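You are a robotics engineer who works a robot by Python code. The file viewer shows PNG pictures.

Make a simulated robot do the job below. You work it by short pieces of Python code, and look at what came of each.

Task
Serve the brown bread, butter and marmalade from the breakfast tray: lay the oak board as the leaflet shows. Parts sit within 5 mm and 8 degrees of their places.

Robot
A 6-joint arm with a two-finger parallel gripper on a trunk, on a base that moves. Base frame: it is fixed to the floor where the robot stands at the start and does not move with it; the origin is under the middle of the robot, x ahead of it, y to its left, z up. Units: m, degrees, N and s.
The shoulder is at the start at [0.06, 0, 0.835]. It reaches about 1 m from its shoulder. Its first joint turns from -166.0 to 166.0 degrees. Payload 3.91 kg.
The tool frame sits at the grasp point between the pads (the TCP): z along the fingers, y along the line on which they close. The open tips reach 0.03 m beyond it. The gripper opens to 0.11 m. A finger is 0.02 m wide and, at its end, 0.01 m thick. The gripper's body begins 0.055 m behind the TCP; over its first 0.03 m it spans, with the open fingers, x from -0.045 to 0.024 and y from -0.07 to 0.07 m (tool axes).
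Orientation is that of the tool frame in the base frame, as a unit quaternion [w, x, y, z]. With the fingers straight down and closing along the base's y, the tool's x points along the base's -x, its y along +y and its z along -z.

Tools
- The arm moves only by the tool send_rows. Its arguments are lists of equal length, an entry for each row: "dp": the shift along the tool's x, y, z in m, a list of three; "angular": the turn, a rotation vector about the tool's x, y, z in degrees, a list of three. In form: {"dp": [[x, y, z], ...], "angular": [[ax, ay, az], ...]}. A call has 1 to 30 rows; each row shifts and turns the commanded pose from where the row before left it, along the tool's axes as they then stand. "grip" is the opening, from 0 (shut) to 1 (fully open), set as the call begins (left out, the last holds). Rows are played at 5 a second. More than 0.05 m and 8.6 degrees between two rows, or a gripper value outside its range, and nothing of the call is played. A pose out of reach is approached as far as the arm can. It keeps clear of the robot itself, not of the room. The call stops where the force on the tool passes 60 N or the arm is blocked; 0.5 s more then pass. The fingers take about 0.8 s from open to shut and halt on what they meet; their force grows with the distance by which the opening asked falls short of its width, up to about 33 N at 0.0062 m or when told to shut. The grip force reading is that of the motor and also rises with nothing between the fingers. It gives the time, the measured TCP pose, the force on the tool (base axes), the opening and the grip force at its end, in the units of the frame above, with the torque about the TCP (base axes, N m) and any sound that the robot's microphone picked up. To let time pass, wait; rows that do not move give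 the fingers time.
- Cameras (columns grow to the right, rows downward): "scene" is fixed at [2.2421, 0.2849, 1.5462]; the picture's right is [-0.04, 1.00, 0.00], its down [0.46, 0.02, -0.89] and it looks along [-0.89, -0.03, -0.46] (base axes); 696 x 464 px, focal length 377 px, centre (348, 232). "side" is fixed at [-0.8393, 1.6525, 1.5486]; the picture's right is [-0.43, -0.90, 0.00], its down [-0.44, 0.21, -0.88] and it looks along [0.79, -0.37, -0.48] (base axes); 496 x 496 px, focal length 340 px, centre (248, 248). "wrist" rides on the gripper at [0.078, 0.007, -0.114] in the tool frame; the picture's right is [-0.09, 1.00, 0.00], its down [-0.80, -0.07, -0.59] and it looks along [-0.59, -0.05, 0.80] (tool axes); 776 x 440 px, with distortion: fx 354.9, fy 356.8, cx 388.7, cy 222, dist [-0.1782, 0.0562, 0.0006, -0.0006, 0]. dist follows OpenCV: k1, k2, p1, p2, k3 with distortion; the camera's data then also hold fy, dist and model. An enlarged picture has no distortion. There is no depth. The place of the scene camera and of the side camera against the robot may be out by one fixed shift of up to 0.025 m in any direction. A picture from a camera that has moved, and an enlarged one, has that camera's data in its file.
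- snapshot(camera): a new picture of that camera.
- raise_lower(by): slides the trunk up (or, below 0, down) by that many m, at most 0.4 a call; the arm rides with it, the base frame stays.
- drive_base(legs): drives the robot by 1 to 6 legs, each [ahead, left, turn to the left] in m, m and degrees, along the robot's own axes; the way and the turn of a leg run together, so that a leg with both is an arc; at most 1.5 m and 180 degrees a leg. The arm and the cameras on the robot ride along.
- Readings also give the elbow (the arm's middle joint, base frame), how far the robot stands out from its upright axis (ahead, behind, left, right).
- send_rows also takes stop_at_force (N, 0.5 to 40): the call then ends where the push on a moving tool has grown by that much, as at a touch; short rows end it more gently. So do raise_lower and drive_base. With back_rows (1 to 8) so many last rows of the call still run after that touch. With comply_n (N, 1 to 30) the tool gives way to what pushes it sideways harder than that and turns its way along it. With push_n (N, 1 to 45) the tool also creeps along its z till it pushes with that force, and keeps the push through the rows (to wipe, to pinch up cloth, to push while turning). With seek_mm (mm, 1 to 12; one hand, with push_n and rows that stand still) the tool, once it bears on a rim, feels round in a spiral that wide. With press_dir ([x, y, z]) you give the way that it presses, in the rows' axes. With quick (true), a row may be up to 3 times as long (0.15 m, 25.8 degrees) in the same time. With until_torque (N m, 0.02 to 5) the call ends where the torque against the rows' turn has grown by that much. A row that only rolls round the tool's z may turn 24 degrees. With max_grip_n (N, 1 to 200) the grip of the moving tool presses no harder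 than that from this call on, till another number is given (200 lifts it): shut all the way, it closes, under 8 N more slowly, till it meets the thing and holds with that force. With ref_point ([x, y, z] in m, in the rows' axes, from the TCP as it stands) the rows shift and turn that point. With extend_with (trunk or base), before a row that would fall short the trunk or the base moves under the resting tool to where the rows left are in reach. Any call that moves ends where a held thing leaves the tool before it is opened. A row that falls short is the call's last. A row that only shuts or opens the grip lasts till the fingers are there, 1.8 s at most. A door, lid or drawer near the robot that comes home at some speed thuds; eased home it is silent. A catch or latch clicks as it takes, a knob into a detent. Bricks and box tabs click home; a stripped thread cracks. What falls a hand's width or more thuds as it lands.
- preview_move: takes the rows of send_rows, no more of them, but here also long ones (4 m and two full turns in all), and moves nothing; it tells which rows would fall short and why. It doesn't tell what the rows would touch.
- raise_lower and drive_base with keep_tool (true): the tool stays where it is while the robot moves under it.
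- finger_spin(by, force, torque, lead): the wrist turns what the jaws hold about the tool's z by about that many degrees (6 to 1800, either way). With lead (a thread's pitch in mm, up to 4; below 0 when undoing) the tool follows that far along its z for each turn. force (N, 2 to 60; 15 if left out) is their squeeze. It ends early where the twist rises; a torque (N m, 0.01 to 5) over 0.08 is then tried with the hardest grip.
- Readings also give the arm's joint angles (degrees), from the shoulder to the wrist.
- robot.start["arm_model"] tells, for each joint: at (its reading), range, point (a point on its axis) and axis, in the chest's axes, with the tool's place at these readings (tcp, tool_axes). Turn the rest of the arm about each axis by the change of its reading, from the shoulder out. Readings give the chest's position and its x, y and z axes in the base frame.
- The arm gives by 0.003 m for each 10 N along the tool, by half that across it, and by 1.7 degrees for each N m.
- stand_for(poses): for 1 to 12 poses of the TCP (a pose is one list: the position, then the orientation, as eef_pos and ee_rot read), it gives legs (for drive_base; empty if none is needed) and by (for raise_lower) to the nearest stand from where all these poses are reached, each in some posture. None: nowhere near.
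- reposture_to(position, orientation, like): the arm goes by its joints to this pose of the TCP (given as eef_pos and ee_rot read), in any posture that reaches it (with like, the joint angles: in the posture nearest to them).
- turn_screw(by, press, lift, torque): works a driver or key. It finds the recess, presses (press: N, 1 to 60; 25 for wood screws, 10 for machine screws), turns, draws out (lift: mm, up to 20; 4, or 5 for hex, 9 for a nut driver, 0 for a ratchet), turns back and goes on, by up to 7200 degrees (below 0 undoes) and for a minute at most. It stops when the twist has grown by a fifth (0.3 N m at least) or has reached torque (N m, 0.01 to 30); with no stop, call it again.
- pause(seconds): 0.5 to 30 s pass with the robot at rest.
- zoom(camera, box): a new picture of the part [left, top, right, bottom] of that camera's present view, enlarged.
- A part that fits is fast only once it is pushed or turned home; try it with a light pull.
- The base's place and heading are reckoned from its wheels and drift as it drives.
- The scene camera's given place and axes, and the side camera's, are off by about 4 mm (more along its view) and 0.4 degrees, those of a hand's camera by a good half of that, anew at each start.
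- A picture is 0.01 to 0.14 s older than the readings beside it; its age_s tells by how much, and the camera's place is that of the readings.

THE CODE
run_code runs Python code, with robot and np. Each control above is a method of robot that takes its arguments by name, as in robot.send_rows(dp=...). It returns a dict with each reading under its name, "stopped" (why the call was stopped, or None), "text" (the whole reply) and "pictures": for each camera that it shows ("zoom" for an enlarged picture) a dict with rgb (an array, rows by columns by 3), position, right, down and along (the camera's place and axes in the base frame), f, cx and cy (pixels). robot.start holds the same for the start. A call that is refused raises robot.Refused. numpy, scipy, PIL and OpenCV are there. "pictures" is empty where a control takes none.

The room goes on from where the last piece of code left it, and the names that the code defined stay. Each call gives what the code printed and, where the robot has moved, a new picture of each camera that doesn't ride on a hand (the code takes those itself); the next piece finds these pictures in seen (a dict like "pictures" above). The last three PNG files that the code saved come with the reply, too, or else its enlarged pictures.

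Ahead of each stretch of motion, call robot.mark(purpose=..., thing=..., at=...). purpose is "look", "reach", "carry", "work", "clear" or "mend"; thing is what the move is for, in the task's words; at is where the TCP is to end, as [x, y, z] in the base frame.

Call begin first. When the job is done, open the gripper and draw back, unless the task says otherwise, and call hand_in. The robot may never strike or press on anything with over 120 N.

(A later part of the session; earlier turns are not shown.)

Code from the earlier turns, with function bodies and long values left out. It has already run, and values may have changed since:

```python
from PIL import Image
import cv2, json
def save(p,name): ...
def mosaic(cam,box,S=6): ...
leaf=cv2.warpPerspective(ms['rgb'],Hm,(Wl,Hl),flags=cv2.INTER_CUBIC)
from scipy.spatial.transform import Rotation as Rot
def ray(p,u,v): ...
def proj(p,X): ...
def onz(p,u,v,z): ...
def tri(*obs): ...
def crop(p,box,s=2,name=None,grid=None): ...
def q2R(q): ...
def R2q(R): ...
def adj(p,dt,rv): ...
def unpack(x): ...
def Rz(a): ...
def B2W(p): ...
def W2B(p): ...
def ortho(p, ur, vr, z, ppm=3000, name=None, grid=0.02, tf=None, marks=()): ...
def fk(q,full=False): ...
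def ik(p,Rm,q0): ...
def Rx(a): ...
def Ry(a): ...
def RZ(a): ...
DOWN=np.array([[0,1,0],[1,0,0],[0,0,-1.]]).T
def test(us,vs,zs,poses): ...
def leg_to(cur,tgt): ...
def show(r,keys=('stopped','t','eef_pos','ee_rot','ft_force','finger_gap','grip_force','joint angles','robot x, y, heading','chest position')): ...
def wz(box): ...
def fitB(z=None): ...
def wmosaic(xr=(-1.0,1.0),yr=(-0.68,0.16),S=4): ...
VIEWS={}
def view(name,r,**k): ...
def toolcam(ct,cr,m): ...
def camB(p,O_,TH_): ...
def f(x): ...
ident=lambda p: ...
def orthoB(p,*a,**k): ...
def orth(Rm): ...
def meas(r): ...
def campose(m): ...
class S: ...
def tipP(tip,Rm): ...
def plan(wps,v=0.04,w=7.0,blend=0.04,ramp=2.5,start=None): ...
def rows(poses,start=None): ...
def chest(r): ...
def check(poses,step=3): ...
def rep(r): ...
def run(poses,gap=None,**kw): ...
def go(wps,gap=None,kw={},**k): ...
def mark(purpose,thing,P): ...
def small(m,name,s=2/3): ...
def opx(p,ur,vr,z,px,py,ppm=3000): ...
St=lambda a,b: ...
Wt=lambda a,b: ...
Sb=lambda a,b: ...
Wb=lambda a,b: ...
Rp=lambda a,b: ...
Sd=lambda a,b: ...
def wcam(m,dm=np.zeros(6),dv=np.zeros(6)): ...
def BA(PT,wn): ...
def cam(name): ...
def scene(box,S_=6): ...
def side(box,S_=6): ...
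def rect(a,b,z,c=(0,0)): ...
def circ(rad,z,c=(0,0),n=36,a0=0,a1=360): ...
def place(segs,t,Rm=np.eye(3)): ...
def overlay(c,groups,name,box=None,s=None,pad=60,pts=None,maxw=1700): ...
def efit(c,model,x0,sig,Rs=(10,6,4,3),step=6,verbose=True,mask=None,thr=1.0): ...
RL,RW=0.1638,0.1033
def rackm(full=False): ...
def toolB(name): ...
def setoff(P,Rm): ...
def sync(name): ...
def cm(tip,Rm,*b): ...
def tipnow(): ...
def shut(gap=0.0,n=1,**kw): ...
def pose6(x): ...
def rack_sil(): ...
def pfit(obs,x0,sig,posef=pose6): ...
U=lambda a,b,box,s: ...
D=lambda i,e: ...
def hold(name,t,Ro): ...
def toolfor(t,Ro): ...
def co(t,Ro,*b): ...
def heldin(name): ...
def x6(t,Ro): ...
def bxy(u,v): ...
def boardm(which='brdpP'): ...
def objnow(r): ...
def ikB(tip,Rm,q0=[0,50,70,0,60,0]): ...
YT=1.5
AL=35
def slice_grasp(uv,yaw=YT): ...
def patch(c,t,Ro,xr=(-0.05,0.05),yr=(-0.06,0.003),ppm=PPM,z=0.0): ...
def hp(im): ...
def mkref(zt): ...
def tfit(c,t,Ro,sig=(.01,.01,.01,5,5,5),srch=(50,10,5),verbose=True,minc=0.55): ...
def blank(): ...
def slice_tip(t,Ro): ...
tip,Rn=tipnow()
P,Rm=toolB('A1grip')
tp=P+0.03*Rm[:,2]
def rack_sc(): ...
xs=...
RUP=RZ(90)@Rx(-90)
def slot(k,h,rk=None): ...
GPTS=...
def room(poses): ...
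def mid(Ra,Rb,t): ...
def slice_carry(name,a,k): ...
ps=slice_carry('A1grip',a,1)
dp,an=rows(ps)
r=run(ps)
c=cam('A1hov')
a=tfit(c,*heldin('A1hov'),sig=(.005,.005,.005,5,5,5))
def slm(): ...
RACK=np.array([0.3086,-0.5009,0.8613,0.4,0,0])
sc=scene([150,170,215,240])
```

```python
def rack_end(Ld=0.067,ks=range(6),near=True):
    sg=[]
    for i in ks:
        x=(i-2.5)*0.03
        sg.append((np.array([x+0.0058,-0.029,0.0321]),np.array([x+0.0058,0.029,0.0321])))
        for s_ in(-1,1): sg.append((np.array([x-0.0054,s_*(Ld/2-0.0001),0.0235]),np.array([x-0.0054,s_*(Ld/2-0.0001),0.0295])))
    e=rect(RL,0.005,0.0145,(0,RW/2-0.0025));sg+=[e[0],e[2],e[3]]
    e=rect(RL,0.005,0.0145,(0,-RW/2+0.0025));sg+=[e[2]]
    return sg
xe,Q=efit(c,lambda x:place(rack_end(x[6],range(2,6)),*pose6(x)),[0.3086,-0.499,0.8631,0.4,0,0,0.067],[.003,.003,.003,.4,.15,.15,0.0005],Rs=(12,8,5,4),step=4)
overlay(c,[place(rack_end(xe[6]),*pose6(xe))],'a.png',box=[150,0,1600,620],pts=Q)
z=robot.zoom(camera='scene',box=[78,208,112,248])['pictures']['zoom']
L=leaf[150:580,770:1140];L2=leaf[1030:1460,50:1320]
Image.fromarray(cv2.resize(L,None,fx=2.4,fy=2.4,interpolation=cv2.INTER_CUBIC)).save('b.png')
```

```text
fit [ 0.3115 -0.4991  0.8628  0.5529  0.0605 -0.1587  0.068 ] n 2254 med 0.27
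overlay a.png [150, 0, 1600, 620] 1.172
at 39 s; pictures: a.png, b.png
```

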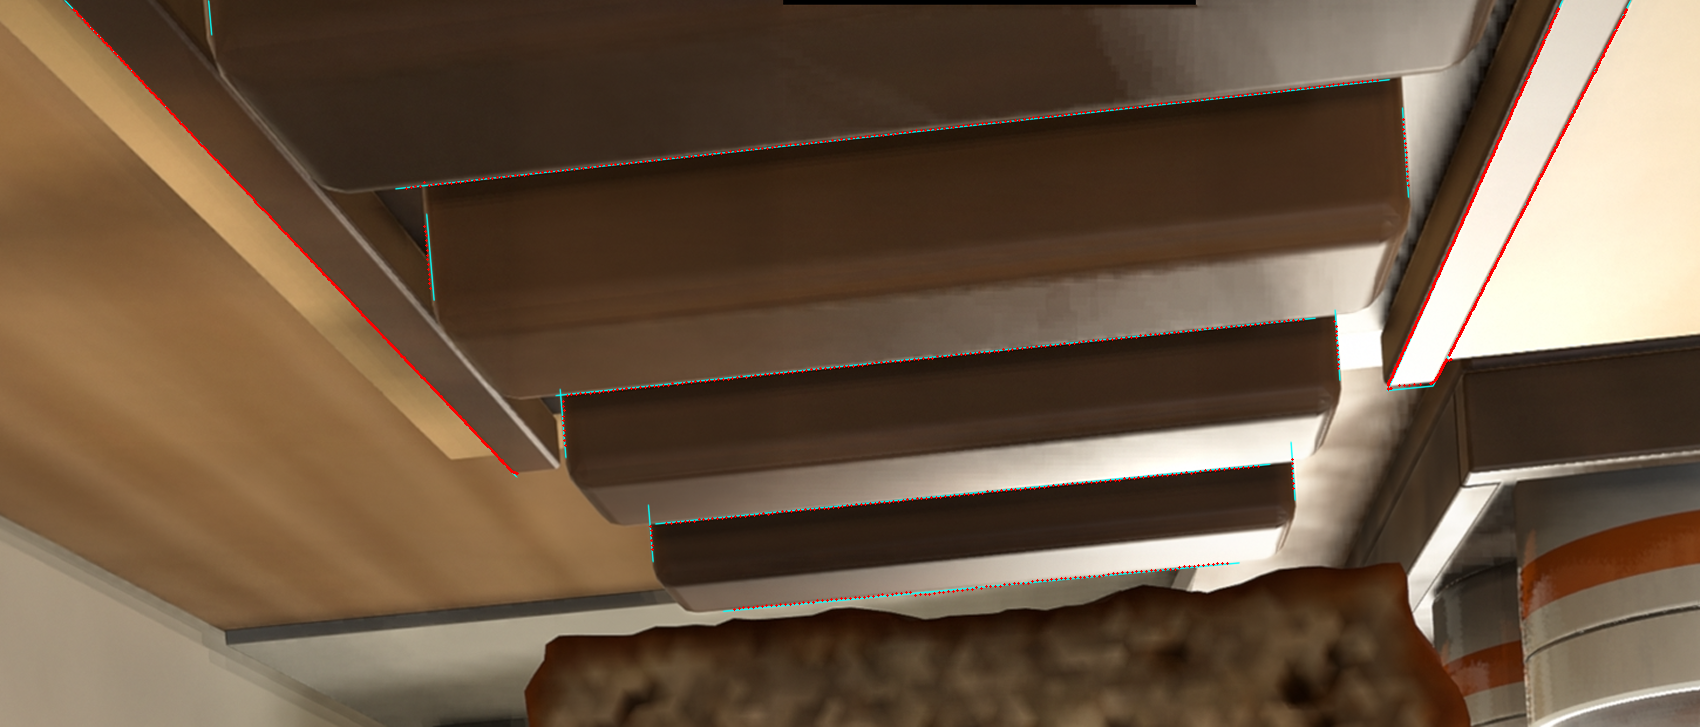

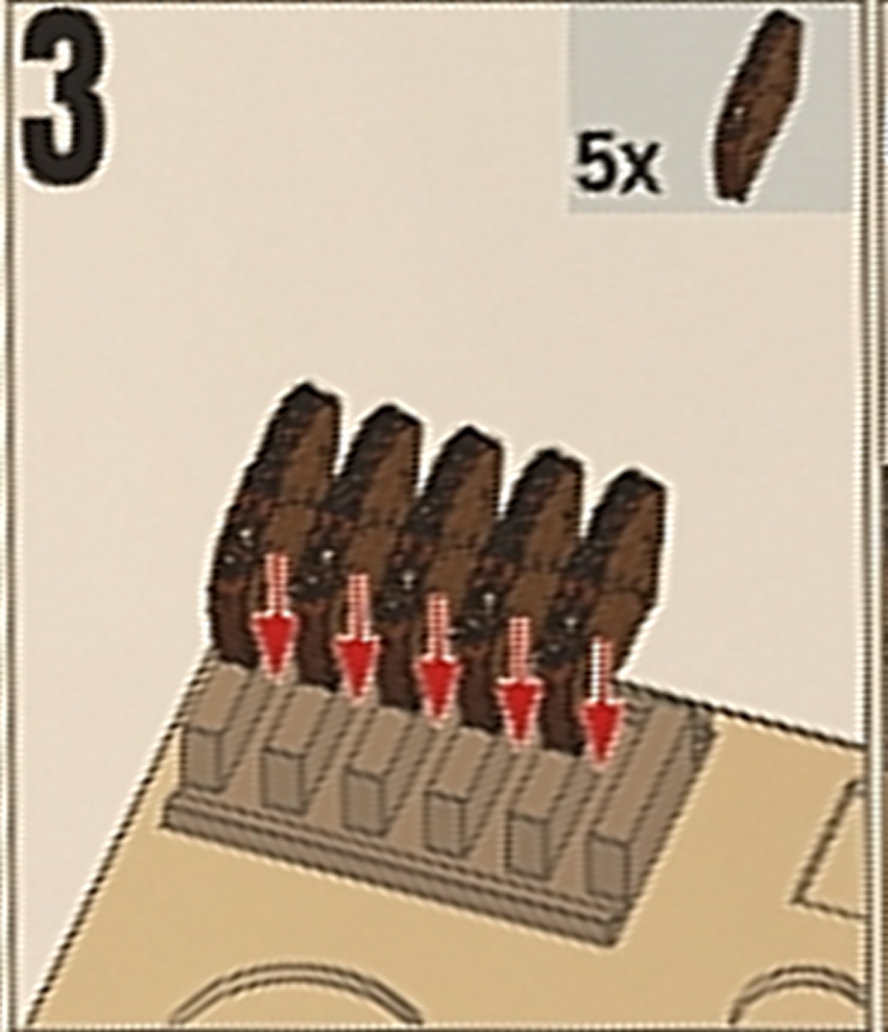

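```python
def slice_insert(name,a,xe,k):
    sync(name);hold(name,a[0],Ry(0.3)@a[1])
    rk=xe[:6].copy();rk[4:]*=0.5
    t,Ro=slot(k,0,rk);print('to slot',(t-a[0])*1000,np.degrees(Rot.from_matrix(Ro@(Ry(0.3)@a[1]).T).as_rotvec()))
    ps=plan([co(*slot(k,0.029,rk),0.002),co(*slot(k,-0.0025,rk))],v=0.005,ramp=1)
    r=run(ps,stop_at_force=3)
    P,Rm=meas(r);print('bottom above floor',((P+Rm@S.H[0])-t)*1000)
    if r['stopped']: S.off=np.zeros(3);S.offR=np.eye(3)
    return r
r=slice_insert('A1hov',a,xe,1)
view('A1in',r,xr=(-0.7,0.7));small(VIEWS['A1in'],'a.png',0.5)
sc=scene([150,180,215,240]);Image.fromarray(cv2.resize(sc['rgb'],None,fx=2,fy=2,interpolation=cv2.INTER_CUBIC)).save('b.png')
```

```text
to slot [  2.5149  -0.2484 -34.7988] [-0.0841 -0.4531  0.6783]
t 41.1 stop stopped in row 9: the force on the tool changed by as much as was asked; the commanded pose now lies on the row's line, as far along as the tool got | tip [ 369.4 -498.2  899.8] meas-cmd mm [-0.3  3.2  6.7] deg [-0.13 -0.13 -0.41] F [ 0.6 -0.6  0.1] T [-0.07 -0.   -0.01] gap 0.097 gf 8.1 chest z 1.0974
    ["joints allow a turn about the tool's z of: [270.0, -60.0]", "stopped in row 9: the force on the tool changed by as much as was asked; the commanded pose now lies on the row's line, as far along as the tool got"]
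bottom above floor [0.0986 0.7203 1.0933]
at 41 s; pictures: scene, side, a.png, b.png
```

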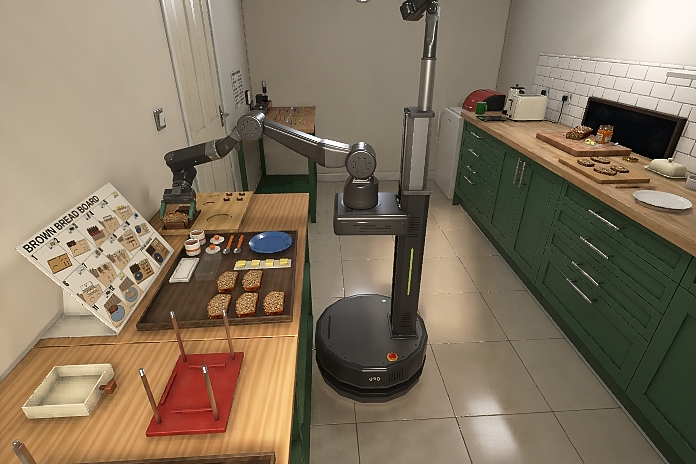

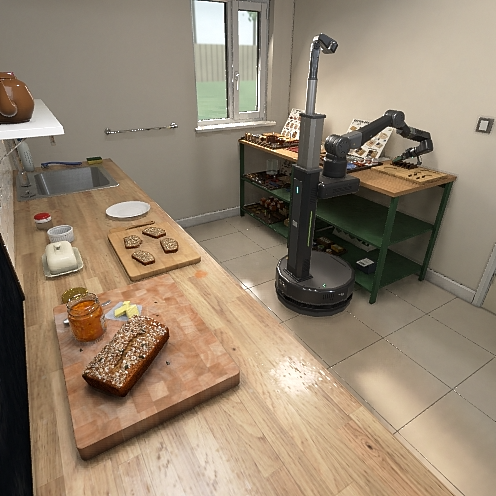

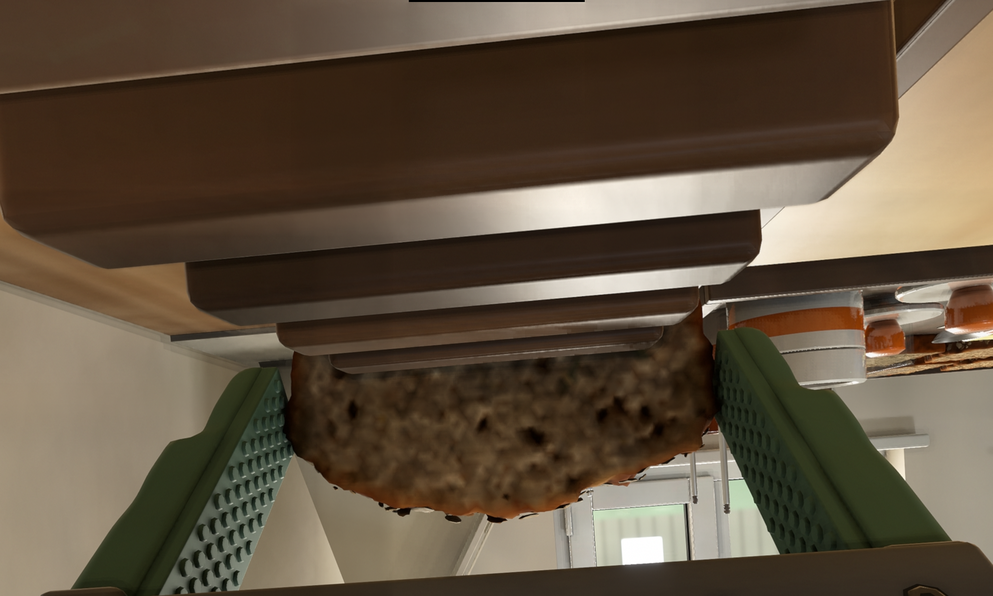

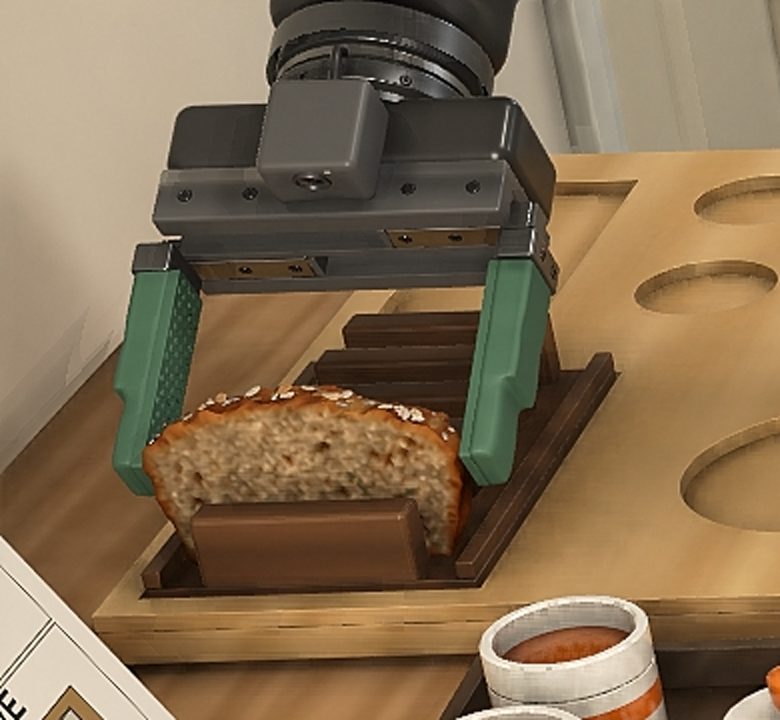

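```python
def slice_tip(t,Ro):
    yaw=x6(t,Ro)[3];return np.array(t)+RZ(yaw)@np.array([0,-0.0285,-0.0032]),RZ(yaw)@Rx(AL)@DOWN
SLP={'A2':(0.7412,-0.1262),'A3':(0.7432,-0.2022),'B1':(0.8573,-0.0472),'B2':(0.8593,-0.1232),'B3':(0.8613,-0.1992)}
def slice_release(gap):
    tip,Rn=tipnow();up=tip+[-0.012,0,0.045]
    mark('clear','slice of brown bread',tipP(up,Rn))
    return run([(S.P,S.R)]+plan([cm(up,Rn)],v=0.025,ramp=1.5),gap=gap)
def slice_reach(n,gap):
    g,Rg=slice_tip([*SLP[n],0.868],RZ(YT));tip,Rn=tipnow()
    mark('reach','slice of brown bread',tipP(g,Rg))
    w1=tip+(g-tip)*0.15;w1[2]=0.985;w2=tip+(g-tip)*0.85;w2[2]=0.965
    ps=plan([cm(w1,mid(Rn,Rg,0.12),0.04),cm(w2,mid(Rn,Rg,0.9),0.05),cm(g+[0,0,0.028],Rg)],v=0.045,w=8);e=check(ps);room(ps)
    assert e<1
    r=run(ps,gap=gap);view(n+'pre',r,xr=(-0.7,0.7))
    a=tfit(cam(n+'pre'),[*SLP[n],0.868],RZ(YT),sig=(.005,.005,.003,.1,.1,2));return r,a
r=slice_release(0.106)
setoff(*meas(r))
r,a=slice_reach('A2',None)
overlay(cam('A2pre'),[place(slm(),*a)],'a.png',box=[0,0,1987,1192],s=0.5)
sc=scene([150,180,215,240]);Image.fromarray(cv2.resize(sc['rgb'],None,fx=2,fy=2,interpolation=cv2.INTER_CUBIC)).save('b.png')
```

```text
t 42.8 stop None | tip [ 356.6 -499.1  945.2] meas-cmd mm [-0.8 -0.9  0.4] deg [ 0.  0. -0.] F [-0.7  0.2 -1.5] T [ 0.01 -0.02 -0.03] gap 0.1061 gf 0.1 chest z 1.0974
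    ["joints allow a turn about the tool's z of: [270.0, -60.0]"]
rows 19 min [ -50.   52.   28.   17.   66. -103.] max [ 4. 74. 62. 55. 93. 41.] end [-50.  69.  44.  24.  93.  41.] err 0.0
hand lowest [0.935 0.983 1.015 1.017 1.021 1.025 1.018 1.009 0.96  0.936] leaflet gap 0.115
t 47.7 stop None | tip [ 741.2 -154.7  888.7] meas-cmd mm [-1.3 -0.8 -3.7] deg [-0.25  0.27  0.18] F [ 0.  -0.7  0. ] T [-0.   -0.02  0.01] gap 0.1061 gf 0.1 chest z 1.0967
    ["joints allow a turn about the tool's z of: [130.0, -210.0]"]
slice [ 742.2 -124.9  866.8] turn from guess [ 0.03 -0.04  0.04] shift [ 1.   1.3 -1.2] n 60 med 0.08
overlay a.png [0, 0, 1987, 1192] 0.5
at 48 s; pictures: scene, side, a.png, b.png
```

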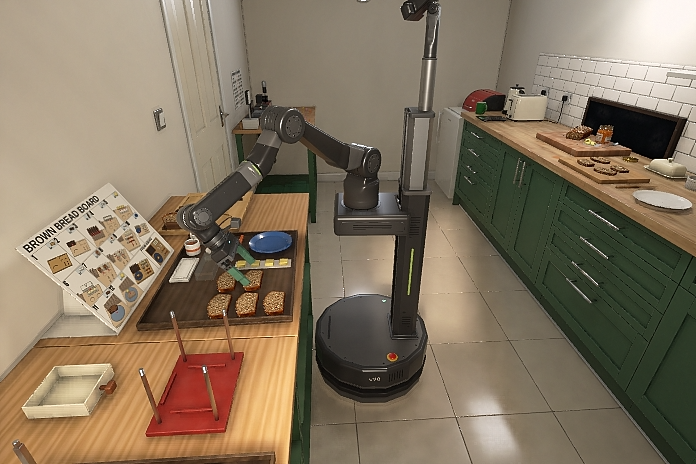

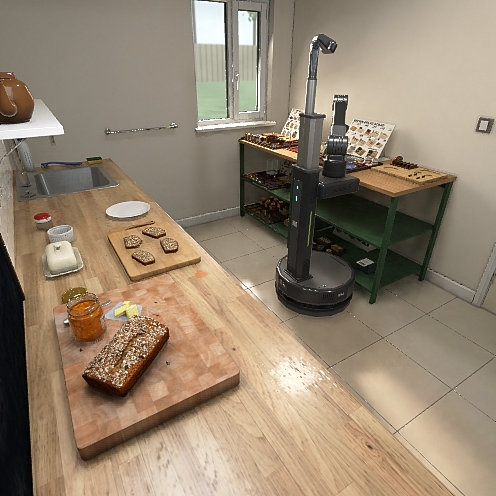

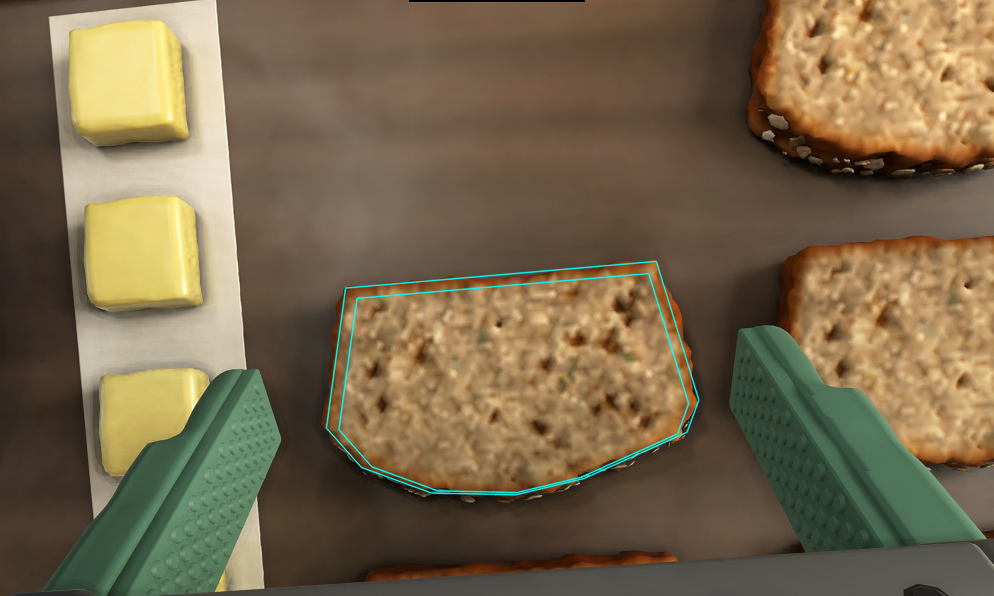

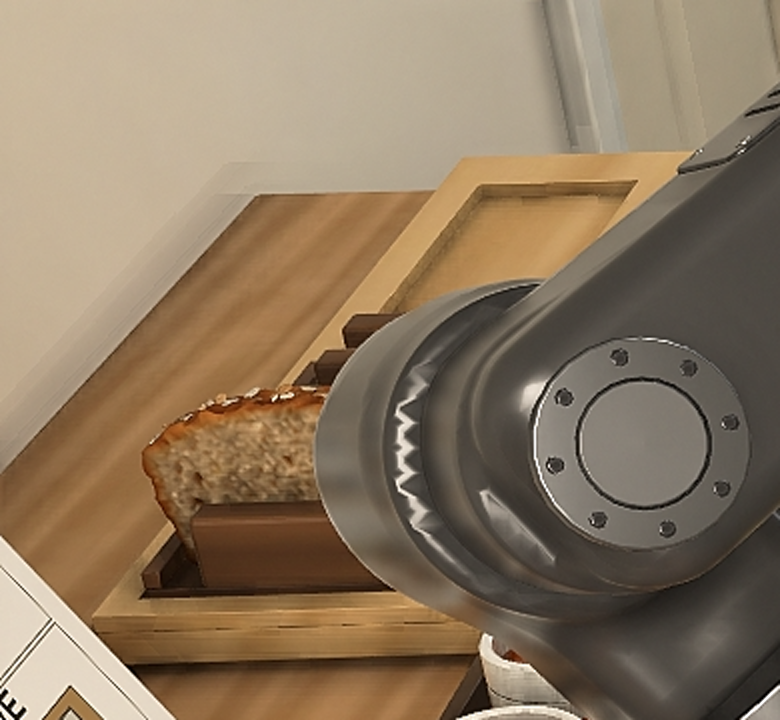

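```python
def slice_pick(n,a):
    sync(n+'pre');g,Rg=slice_tip(*a);tip,Rn=tipnow();print('step',(g-tip)*1000)
    r=go([cm(g+[0,0,0.015],Rg,0.005),cm(g,Rg)],v=0.012,ramp=1.5)
    assert not r['stopped'] and np.linalg.norm(r['ft_force'])<6
    r=shut(0.0,max_grip_n=7.5)
    view(n+'grip',r,xr=(-0.5,0.55));b=tfit(cam(n+'grip'),*a,sig=(.005,.005,.005,3,3,3))
    P,Rm=toolB(n+'grip');rel=b[1].T@(P+0.03*Rm[:,2]-b[0])*1000;print('tip in slice frame',rel,x6(*b))
    assert abs(rel[1]+28.5)<3 and abs(rel[2]+3.6)<2.5 and 0.094<r['finger_gap']<0.099
    return b
def slice_hover(n,b,k):
    ps=slice_carry(n+'grip',b,k);r=run(ps);assert not r['stopped']
    view(n+'hov',r,xr=(-0.75,0.7));c=cam(n+'hov')
    a=tfit(c,*heldin(n+'hov'),sig=(.005,.005,.005,5,5,5))
    return c,a
def rack_endk(k):
    # k = slot being filled; use the dividers between it and the camera, and the one just behind it
    sg=[]
    for i in range(max(0,3-k),min(6,7-k)):
        x=(i-2.5)*0.03
        sg.append((np.array([x+0.0058,-0.029,0.0321]),np.array([x+0.0058,0.029,0.0321])))
        for s_ in(-1,1): sg.append((np.array([x-0.0054,s_*0.0339,0.0235]),np.array([x-0.0054,s_*0.0339,0.0295])))
    x1=min(RL/2,(6-k-2.5)*0.03+0.007)
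    for y in(RW/2,RW/2-0.005,-RW/2): sg.append((np.array([-RL/2,y,0.0145]),np.array([x1,y,0.0145])))
    return sg
def rack_fit(c,k,x0=None):
    x0=np.array([0.3105,-0.4998,0.8622,0.5,0,0]) if x0 is None else x0
    xe,Q=efit(c,lambda x:place(rack_endk(k),*pose6(x)),x0,[.003,.003,.003,.3,.12,.12],Rs=(20,12,8,5,4),step=5)
    return xe,Q
b=slice_pick('A2',a)
c,a=slice_hover('A2',b,2)
xe,Q=rack_fit(c,2)
overlay(c,[place(rack_endk(2),*pose6(xe)),place(slm(),*a)],'a.png',box=[0,0,2050,1100],pts=Q);
```

```text
step [  1.5337   2.6782 -25.1911]
t 48.9 stop None | tip [ 742.6 -152.9  866.4] meas-cmd mm [-1.3 -1.7 -0.8] deg [-0.03  0.45  0.29] F [0.3 0.4 0.3] T [-0.01  0.02 -0.02] gap 0.1061 gf 0.0 chest z 1.0967
    ["joints allow a turn about the tool's z of: [130.0, -210.0]"]
t 50.1 stop None | tip [ 742.4 -152.8  865.1] meas-cmd mm [-1.8 -1.8 -2.2] deg [0.29 0.1  0.27] F [ 0.3 -0.8  0.5] T [-0.   -0.03  0.03] gap 0.0972 gf 8.8 chest z 1.0967
    ['mean force: [0.08, -0.2, 0.01]', "joints allow a turn about the tool's z of: [130.0, -210.0]"]
slice [ 741.7 -124.6  868.3] turn from guess [ 0.72  0.06 -0.27] shift [-0.5  0.3  1.5] n 60 med 0.18
tip in slice frame [ -0.5126 -28.4931  -1.7315] [ 0.7417 -0.1246  0.8683  1.2687  0.7473  0.0003]
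rows 21 min [ -50.   49.   25.   18.   64. -105.] max [ 6. 77. 66. 54. 91. 40.] end [   6.   77.   25.   54.   90. -105.] err 0.0
hand lowest [0.918 0.972 1.012 1.029 1.034 1.028 1.023 1.02  0.989 0.95  0.918] leaflet gap 0.128
t 55.4 stop None | tip [ 337.  -500.2  932.7] meas-cmd mm [ 0.2 -0.9  1.5] deg [0.05 0.28 0.17] F [ 0.3 -0.3  0. ] T [-0.01  0.03 -0.01] gap 0.097 gf 8.5 chest z 1.0978
    ["joints allow a turn about the tool's z of: [270.0, -60.0]"]
slice [ 335.3 -498.4  903.5] turn from guess [-0.02 -0.   -0.55] shift [ 0.2 -0.1  0.1] n 60 med 0.36
fit [ 0.3112 -0.498   0.8631  0.6049  0.0526 -0.129 ] n 1077 med 0.27
overlay a.png [0, 0, 2050, 1100] 0.829
at 55 s; pictures: scene, side, a.png
```

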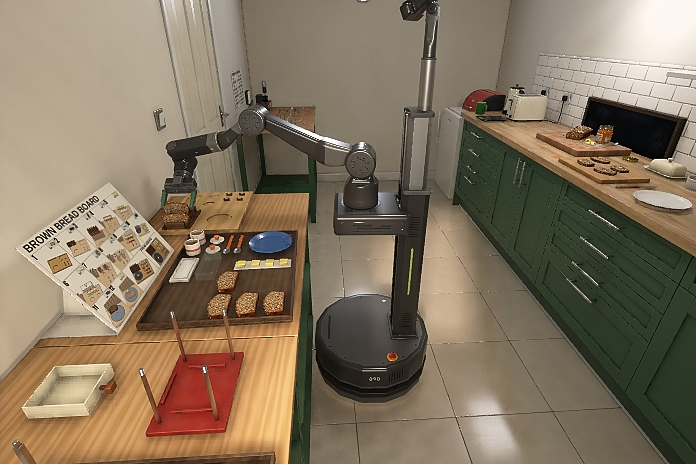

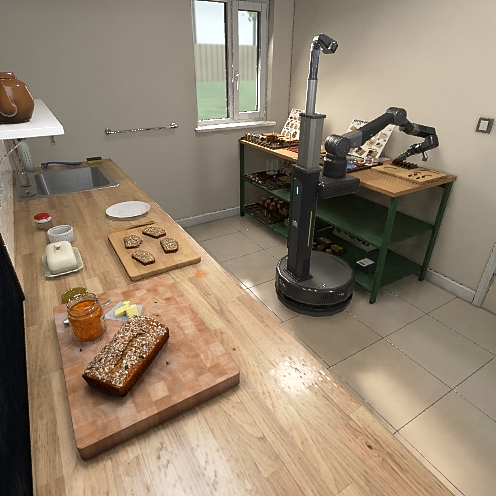

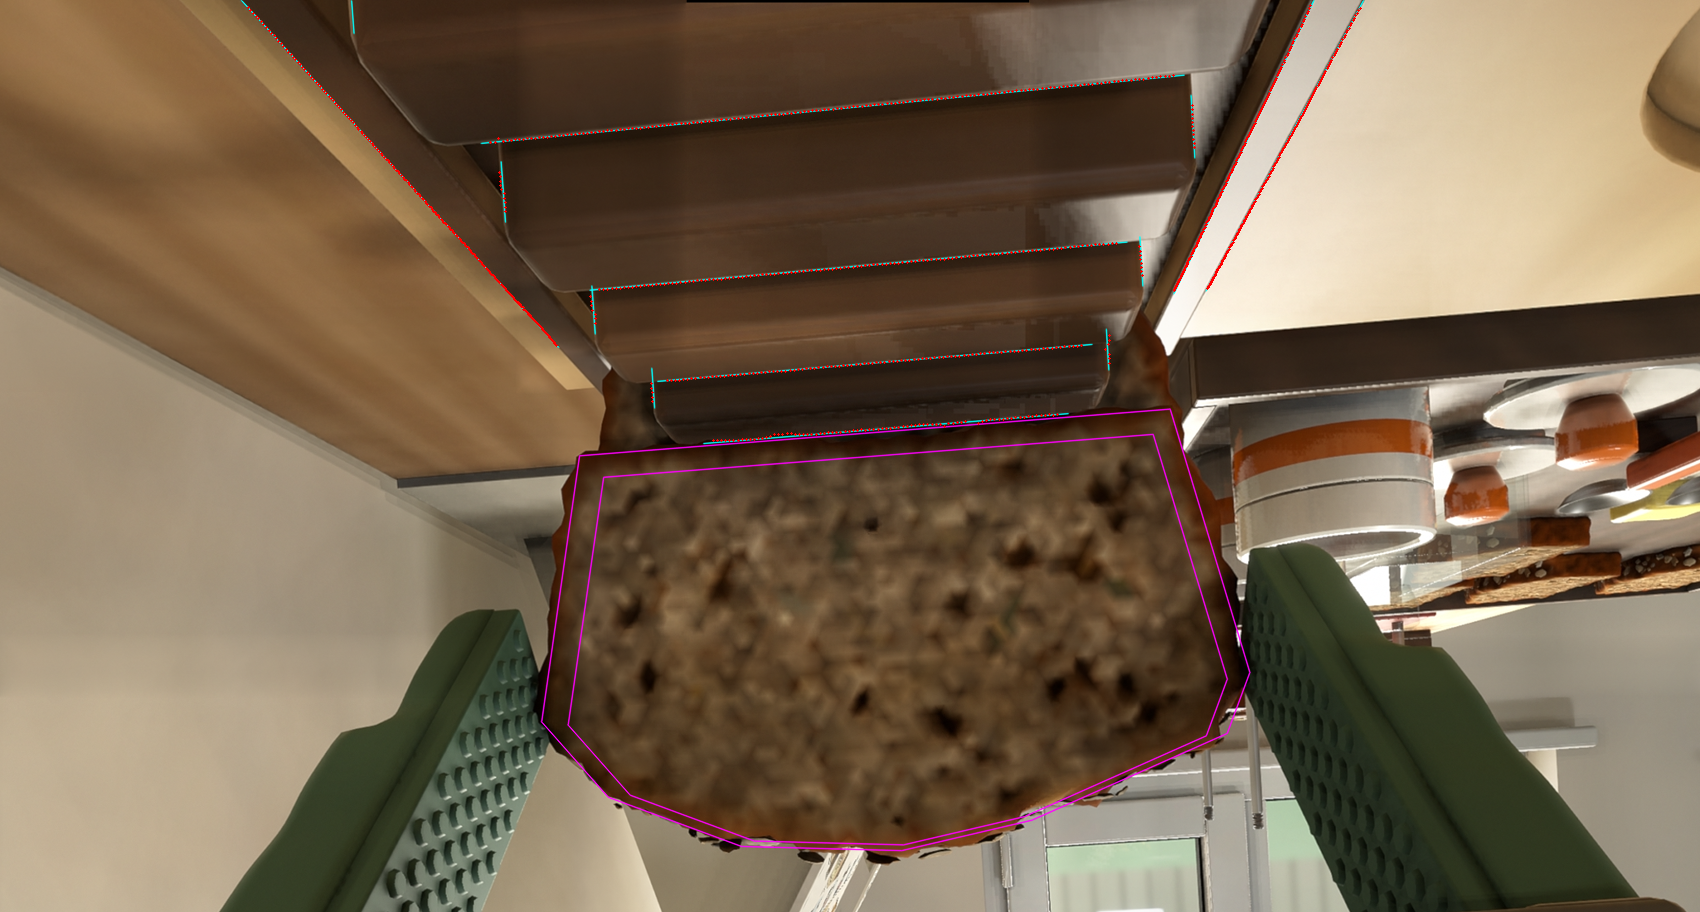

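```python
RACK=np.array([0.3113,-0.4985,0.8630,0.55,0,0])
def slice_down(n,a,xe,k):
    r=slice_insert(n+'hov',a,xe,k)
    P,Rm=meas(r);h=(P+Rm@S.H[0])[2]-slot(k,0,xe[:6])[0][2]
    assert h<0.0035, 'slice not down'
    return r
r=slice_down('A2',a,xe,2)
r=slice_release(0.106);setoff(*meas(r))
sc=scene([150,180,215,240]);Image.fromarray(cv2.resize(sc['rgb'],None,fx=2,fy=2,interpolation=cv2.INTER_CUBIC)).save('b.png')
r,a=slice_reach('A3',None)
c=cam('A3pre');overlay(c,[place(slm(),*a)],'a.png',box=[0,0,1987,1192],s=0.5);
```

```text
to slot [ -0.0699   0.6243 -32.8065] [ 0.0612 -0.4637  0.8504]
t 57.9 stop stopped in row 9: the force on the tool changed by as much as was asked; the commanded pose now lies on the row's line, as far along as the tool got | tip [ 335.4 -501.1  899.3] meas-cmd mm [-1.2 -2.5  3.3] deg [0.09 0.08 0.29] F [-0.  -0.2  0.7] T [-0.02 -0.04  0.  ] gap 0.097 gf 8.4 chest z 1.0978
    ["joints allow a turn about the tool's z of: [280.0, -60.0]", "stopped in row 9: the force on the tool changed by as much as was asked; the commanded pose now lies on the row's line, as far along as the tool got"]
bottom above floor [-1.2791 -2.891   0.3207]
t 59.4 stop None | tip [ 324.2 -498.4  947.1] meas-cmd mm [0.8 2.7 2.8] deg [ 0.05 -0.   -0.1 ] F [-0.3  0.1 -0.3] T [-0.04 -0.01 -0.02] gap 0.1062 gf 0.1 chest z 1.0978
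    ["joints allow a turn about the tool's z of: [270.0, -60.0]"]
rows 19 min [ -45.   56.   24.   16.   69. -104.] max [  6.  78.  54.  54. 104.  41.] end [-45.  78.  24.  23. 104.  41.] err 0.0
hand lowest [0.936 0.984 1.013 1.015 1.019 1.023 1.015 1.007 0.958 0.934] leaflet gap 0.094
t 64.3 stop None | tip [ 744.5 -232.3  889. ] meas-cmd mm [ 1.4  1.2 -0.9] deg [-0.21  0.01 -0.17] F [0.  0.3 0.1] T [-0.01 -0.01  0.  ] gap 0.1062 gf 0.2 chest z 1.097
    ["joints allow a turn about the tool's z of: [130.0, -210.0]"]
slice [ 743.2 -200.   868.2] turn from guess [ 0.05 -0.01  0.02] shift [0.  2.2 0.2] n 60 med 0.13
overlay a.png [0, 0, 1987, 1192] 0.5
at 64 s; pictures: scene, side, b.png, a.png
```

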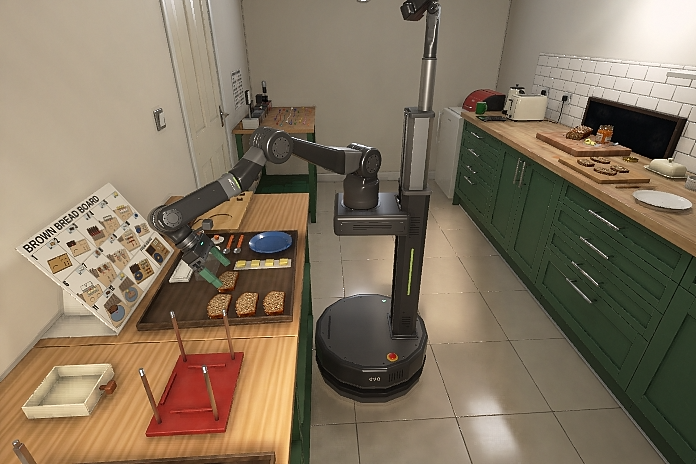

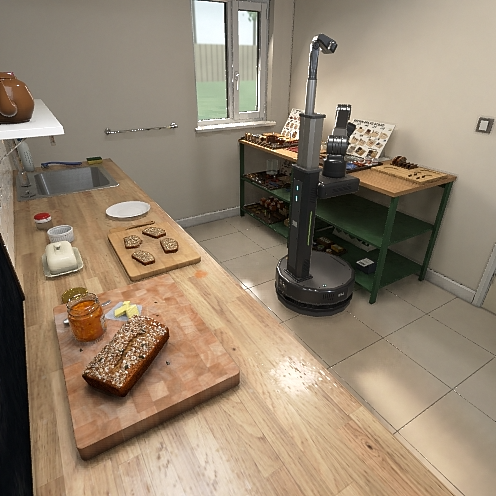

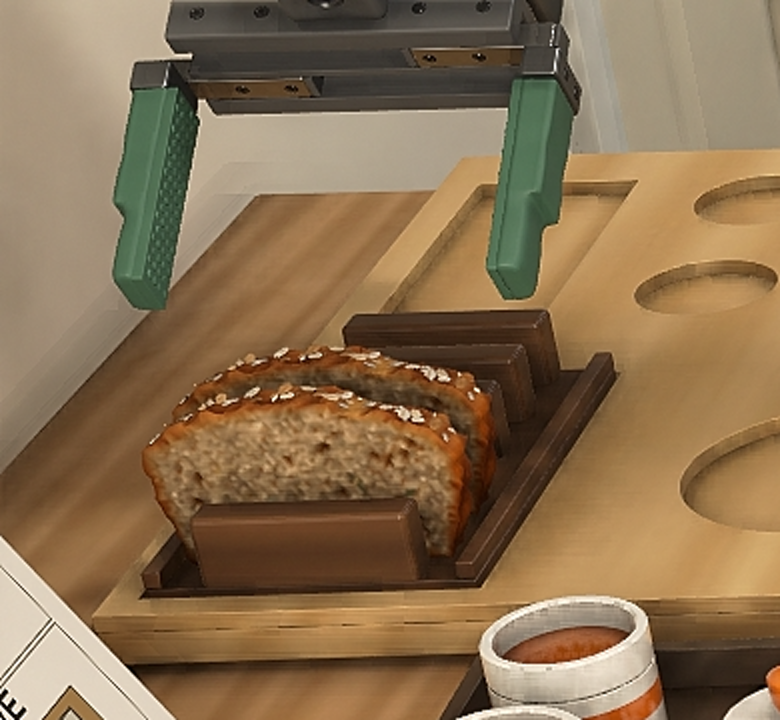

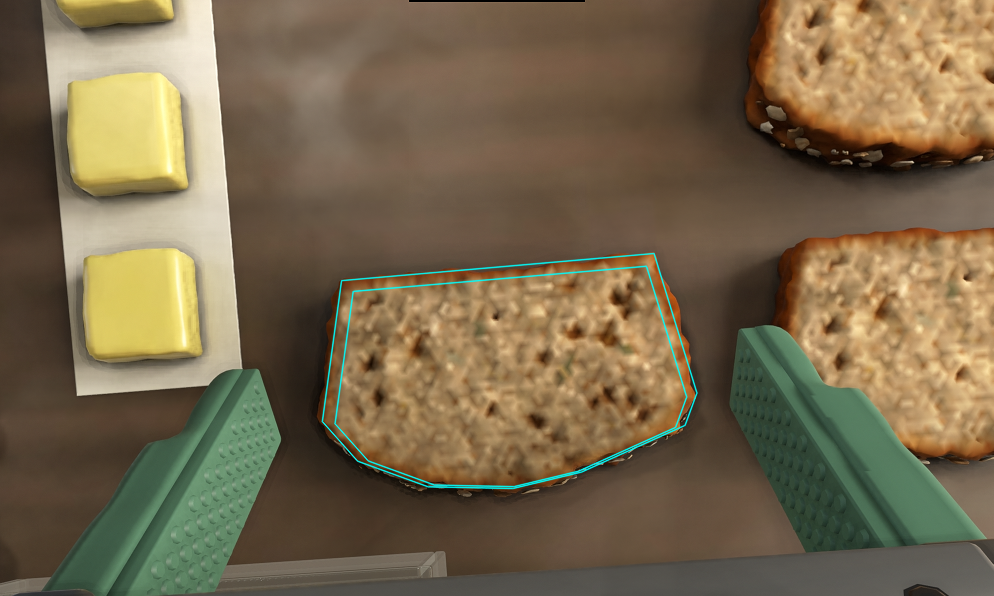

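```python
b=slice_pick('A3',a)
c,a=slice_hover('A3',b,3)
xe,Q=rack_fit(c,3,RACK.copy())
overlay(c,[place(rack_endk(3),*pose6(xe)),place(slm(),*a)],'a.png',box=[0,0,2050,1100],pts=Q,s=0.6);
```

```text
step [  0.9445   4.403  -24.0855]
t 65.5 stop None | tip [ 743.8 -229.   864. ] meas-cmd mm [-0.2 -0.1 -1.9] deg [ 0.09  0.1  -0.02] F [-0.4 -0.4 -0.9] T [-0.   -0.03  0.  ] gap 0.1062 gf 0.1 chest z 1.097
    ["joints allow a turn about the tool's z of: [130.0, -210.0]"]
t 66.7 stop None | tip [ 743.7 -229.6  864. ] meas-cmd mm [-0.2 -0.6 -1.9] deg [-0.13  0.34  0.06] F [-0.3 -0.1  0. ] T [ 0.01 -0.01  0.  ] gap 0.0974 gf 7.5 chest z 1.097
    ['mean force: [-0.05, -0.1, -0.07]', "joints allow a turn about the tool's z of: [130.0, -210.0]"]
slice [ 743.7 -201.4  867.6] turn from guess [ 1.03  0.05 -0.1 ] shift [ 0.5 -1.4 -0.7] n 60 med 0.23
tip in slice frame [ -0.4899 -28.9406  -3.1267] [ 0.7437 -0.2014  0.8676  1.4187  1.0864  0.0098]
rows 21 min [ -45.   53.   23.   17.   67. -105.] max [  8.  79.  57.  55. 103.  40.] end [   8.   78.   23.   55.   93. -105.] err 0.0
hand lowest [0.917 0.971 1.012 1.03  1.035 1.029 1.023 1.02  0.99  0.95  0.919] leaflet gap 0.109
t 72.0 stop None | tip [ 307.6 -499.1  935. ] meas-cmd mm [-1.  -1.3  0.5] deg [-0.25  0.22 -0.14] F [ 0.1 -0.2  0.5] T [-0.01  0.02  0.01] gap 0.0974 gf 7.7 chest z 1.0982
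    ["joints allow a turn about the tool's z of: [270.0, -60.0]"]
slice [ 304.  -497.8  905.6] turn from guess [ 0.01  0.04 -0.43] shift [ 0.1 -0.1  0.1] n 60 med 0.37
fit [ 0.3111 -0.4994  0.8625  0.566  -0.0127 -0.1538] n 863 med 0.28
overlay a.png [0, 0, 2050, 1100] 0.6
at 72 s; pictures: scene, side, a.png
```

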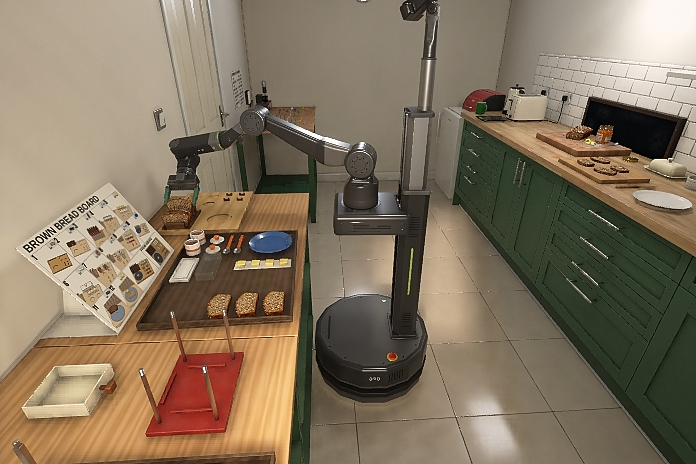

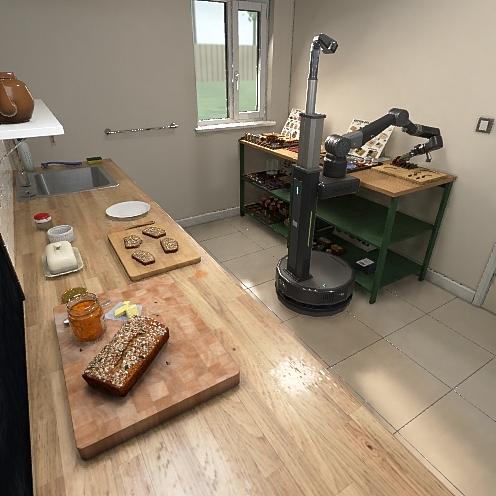

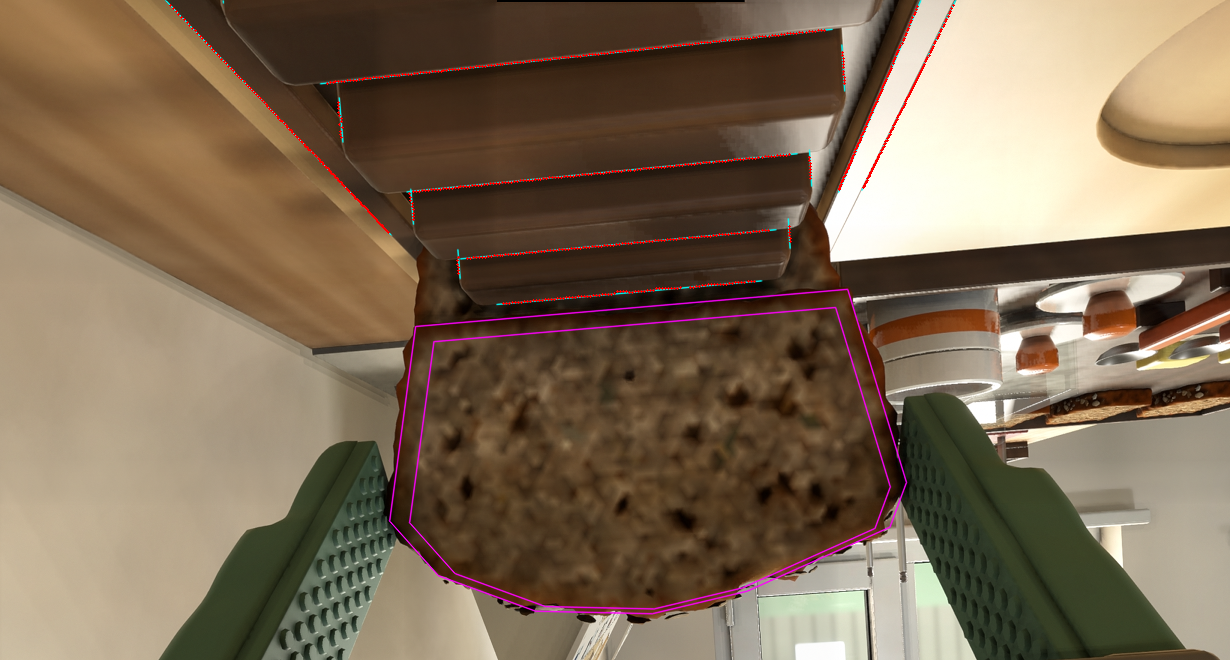

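```python
r=slice_down('A3',a,xe,3)
r=slice_release(0.1065);setoff(*meas(r))
sc=scene([150,180,215,240]);Image.fromarray(cv2.resize(sc['rgb'],None,fx=2,fy=2,interpolation=cv2.INTER_CUBIC)).save('b.png')
r,a=slice_reach('B1',0.1025)
c=cam('B1pre');overlay(c,[place(slm(),*a)],'a.png',box=[0,0,1987,1192],s=0.5)
orthoB(c,(0.79,0.95),(-0.115,-0.02),0.870,ppm=6000,name='c.png',grid=0.01);
```

```text
to slot [  1.0323  -1.6012 -35.5978] [ 0.0771 -0.2158  0.6569]
t 74.5 stop stopped in row 9: the force on the tool changed by as much as was asked; the commanded pose now lies on the row's line, as far along as the tool got | tip [ 310.9 -499.6  900.5] meas-cmd mm [1.2 0.1 3.9] deg [-0.41 -0.07 -0.44] F [1.2 0.2 0. ] T [-0.03  0.   -0.03] gap 0.0974 gf 7.6 chest z 1.0982
    ["joints allow a turn about the tool's z of: [280.0, -60.0]", "stopped in row 9: the force on the tool changed by as much as was asked; the commanded pose now lies on the row's line, as far along as the tool got"]
bottom above floor [2.8801 0.0664 1.6548]
t 76.5 stop None | tip [ 298.5 -500.1  946.3] meas-cmd mm [-0.4 -0.8  0.8] deg [ 0.13 -0.16  0.47] F [ 0.3 -0.1  0. ] T [0.   0.01 0.03] gap 0.1063 gf 0.1 chest z 1.0982
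    ["joints allow a turn about the tool's z of: [270.0, -60.0]"]
rows 20 min [ -60.   49.   24.   18.   62. -105.] max [ 8. 76. 68. 54. 93. 53.] end [-60.  73.  34.  28.  93.  53.] err 0.0
hand lowest [0.934 0.972 1.009 1.016 1.019 1.025 1.019 1.013 0.982 0.941] leaflet gap 0.134
t 81.4 stop None | tip [853.6 -70.3 889.9] meas-cmd mm [-4.8  4.5 -2.2] deg [0.22 0.11 0.06] F [-0.2 -0.5  0. ] T [-0.01 -0.02  0.02] gap 0.1033 gf 0.0 chest z 1.0984
    ["joints allow a turn about the tool's z of: [120.0, -220.0]"]
slice [857.7 -44.4 867. ] turn from guess [-0.01  0.02 -0.11] shift [ 0.4  2.8 -1. ] n 60 med 0.17
overlay a.png [0, 0, 1987, 1192] 0.5
at 81 s; pictures: scene, side, b.png, a.png, c.png
```

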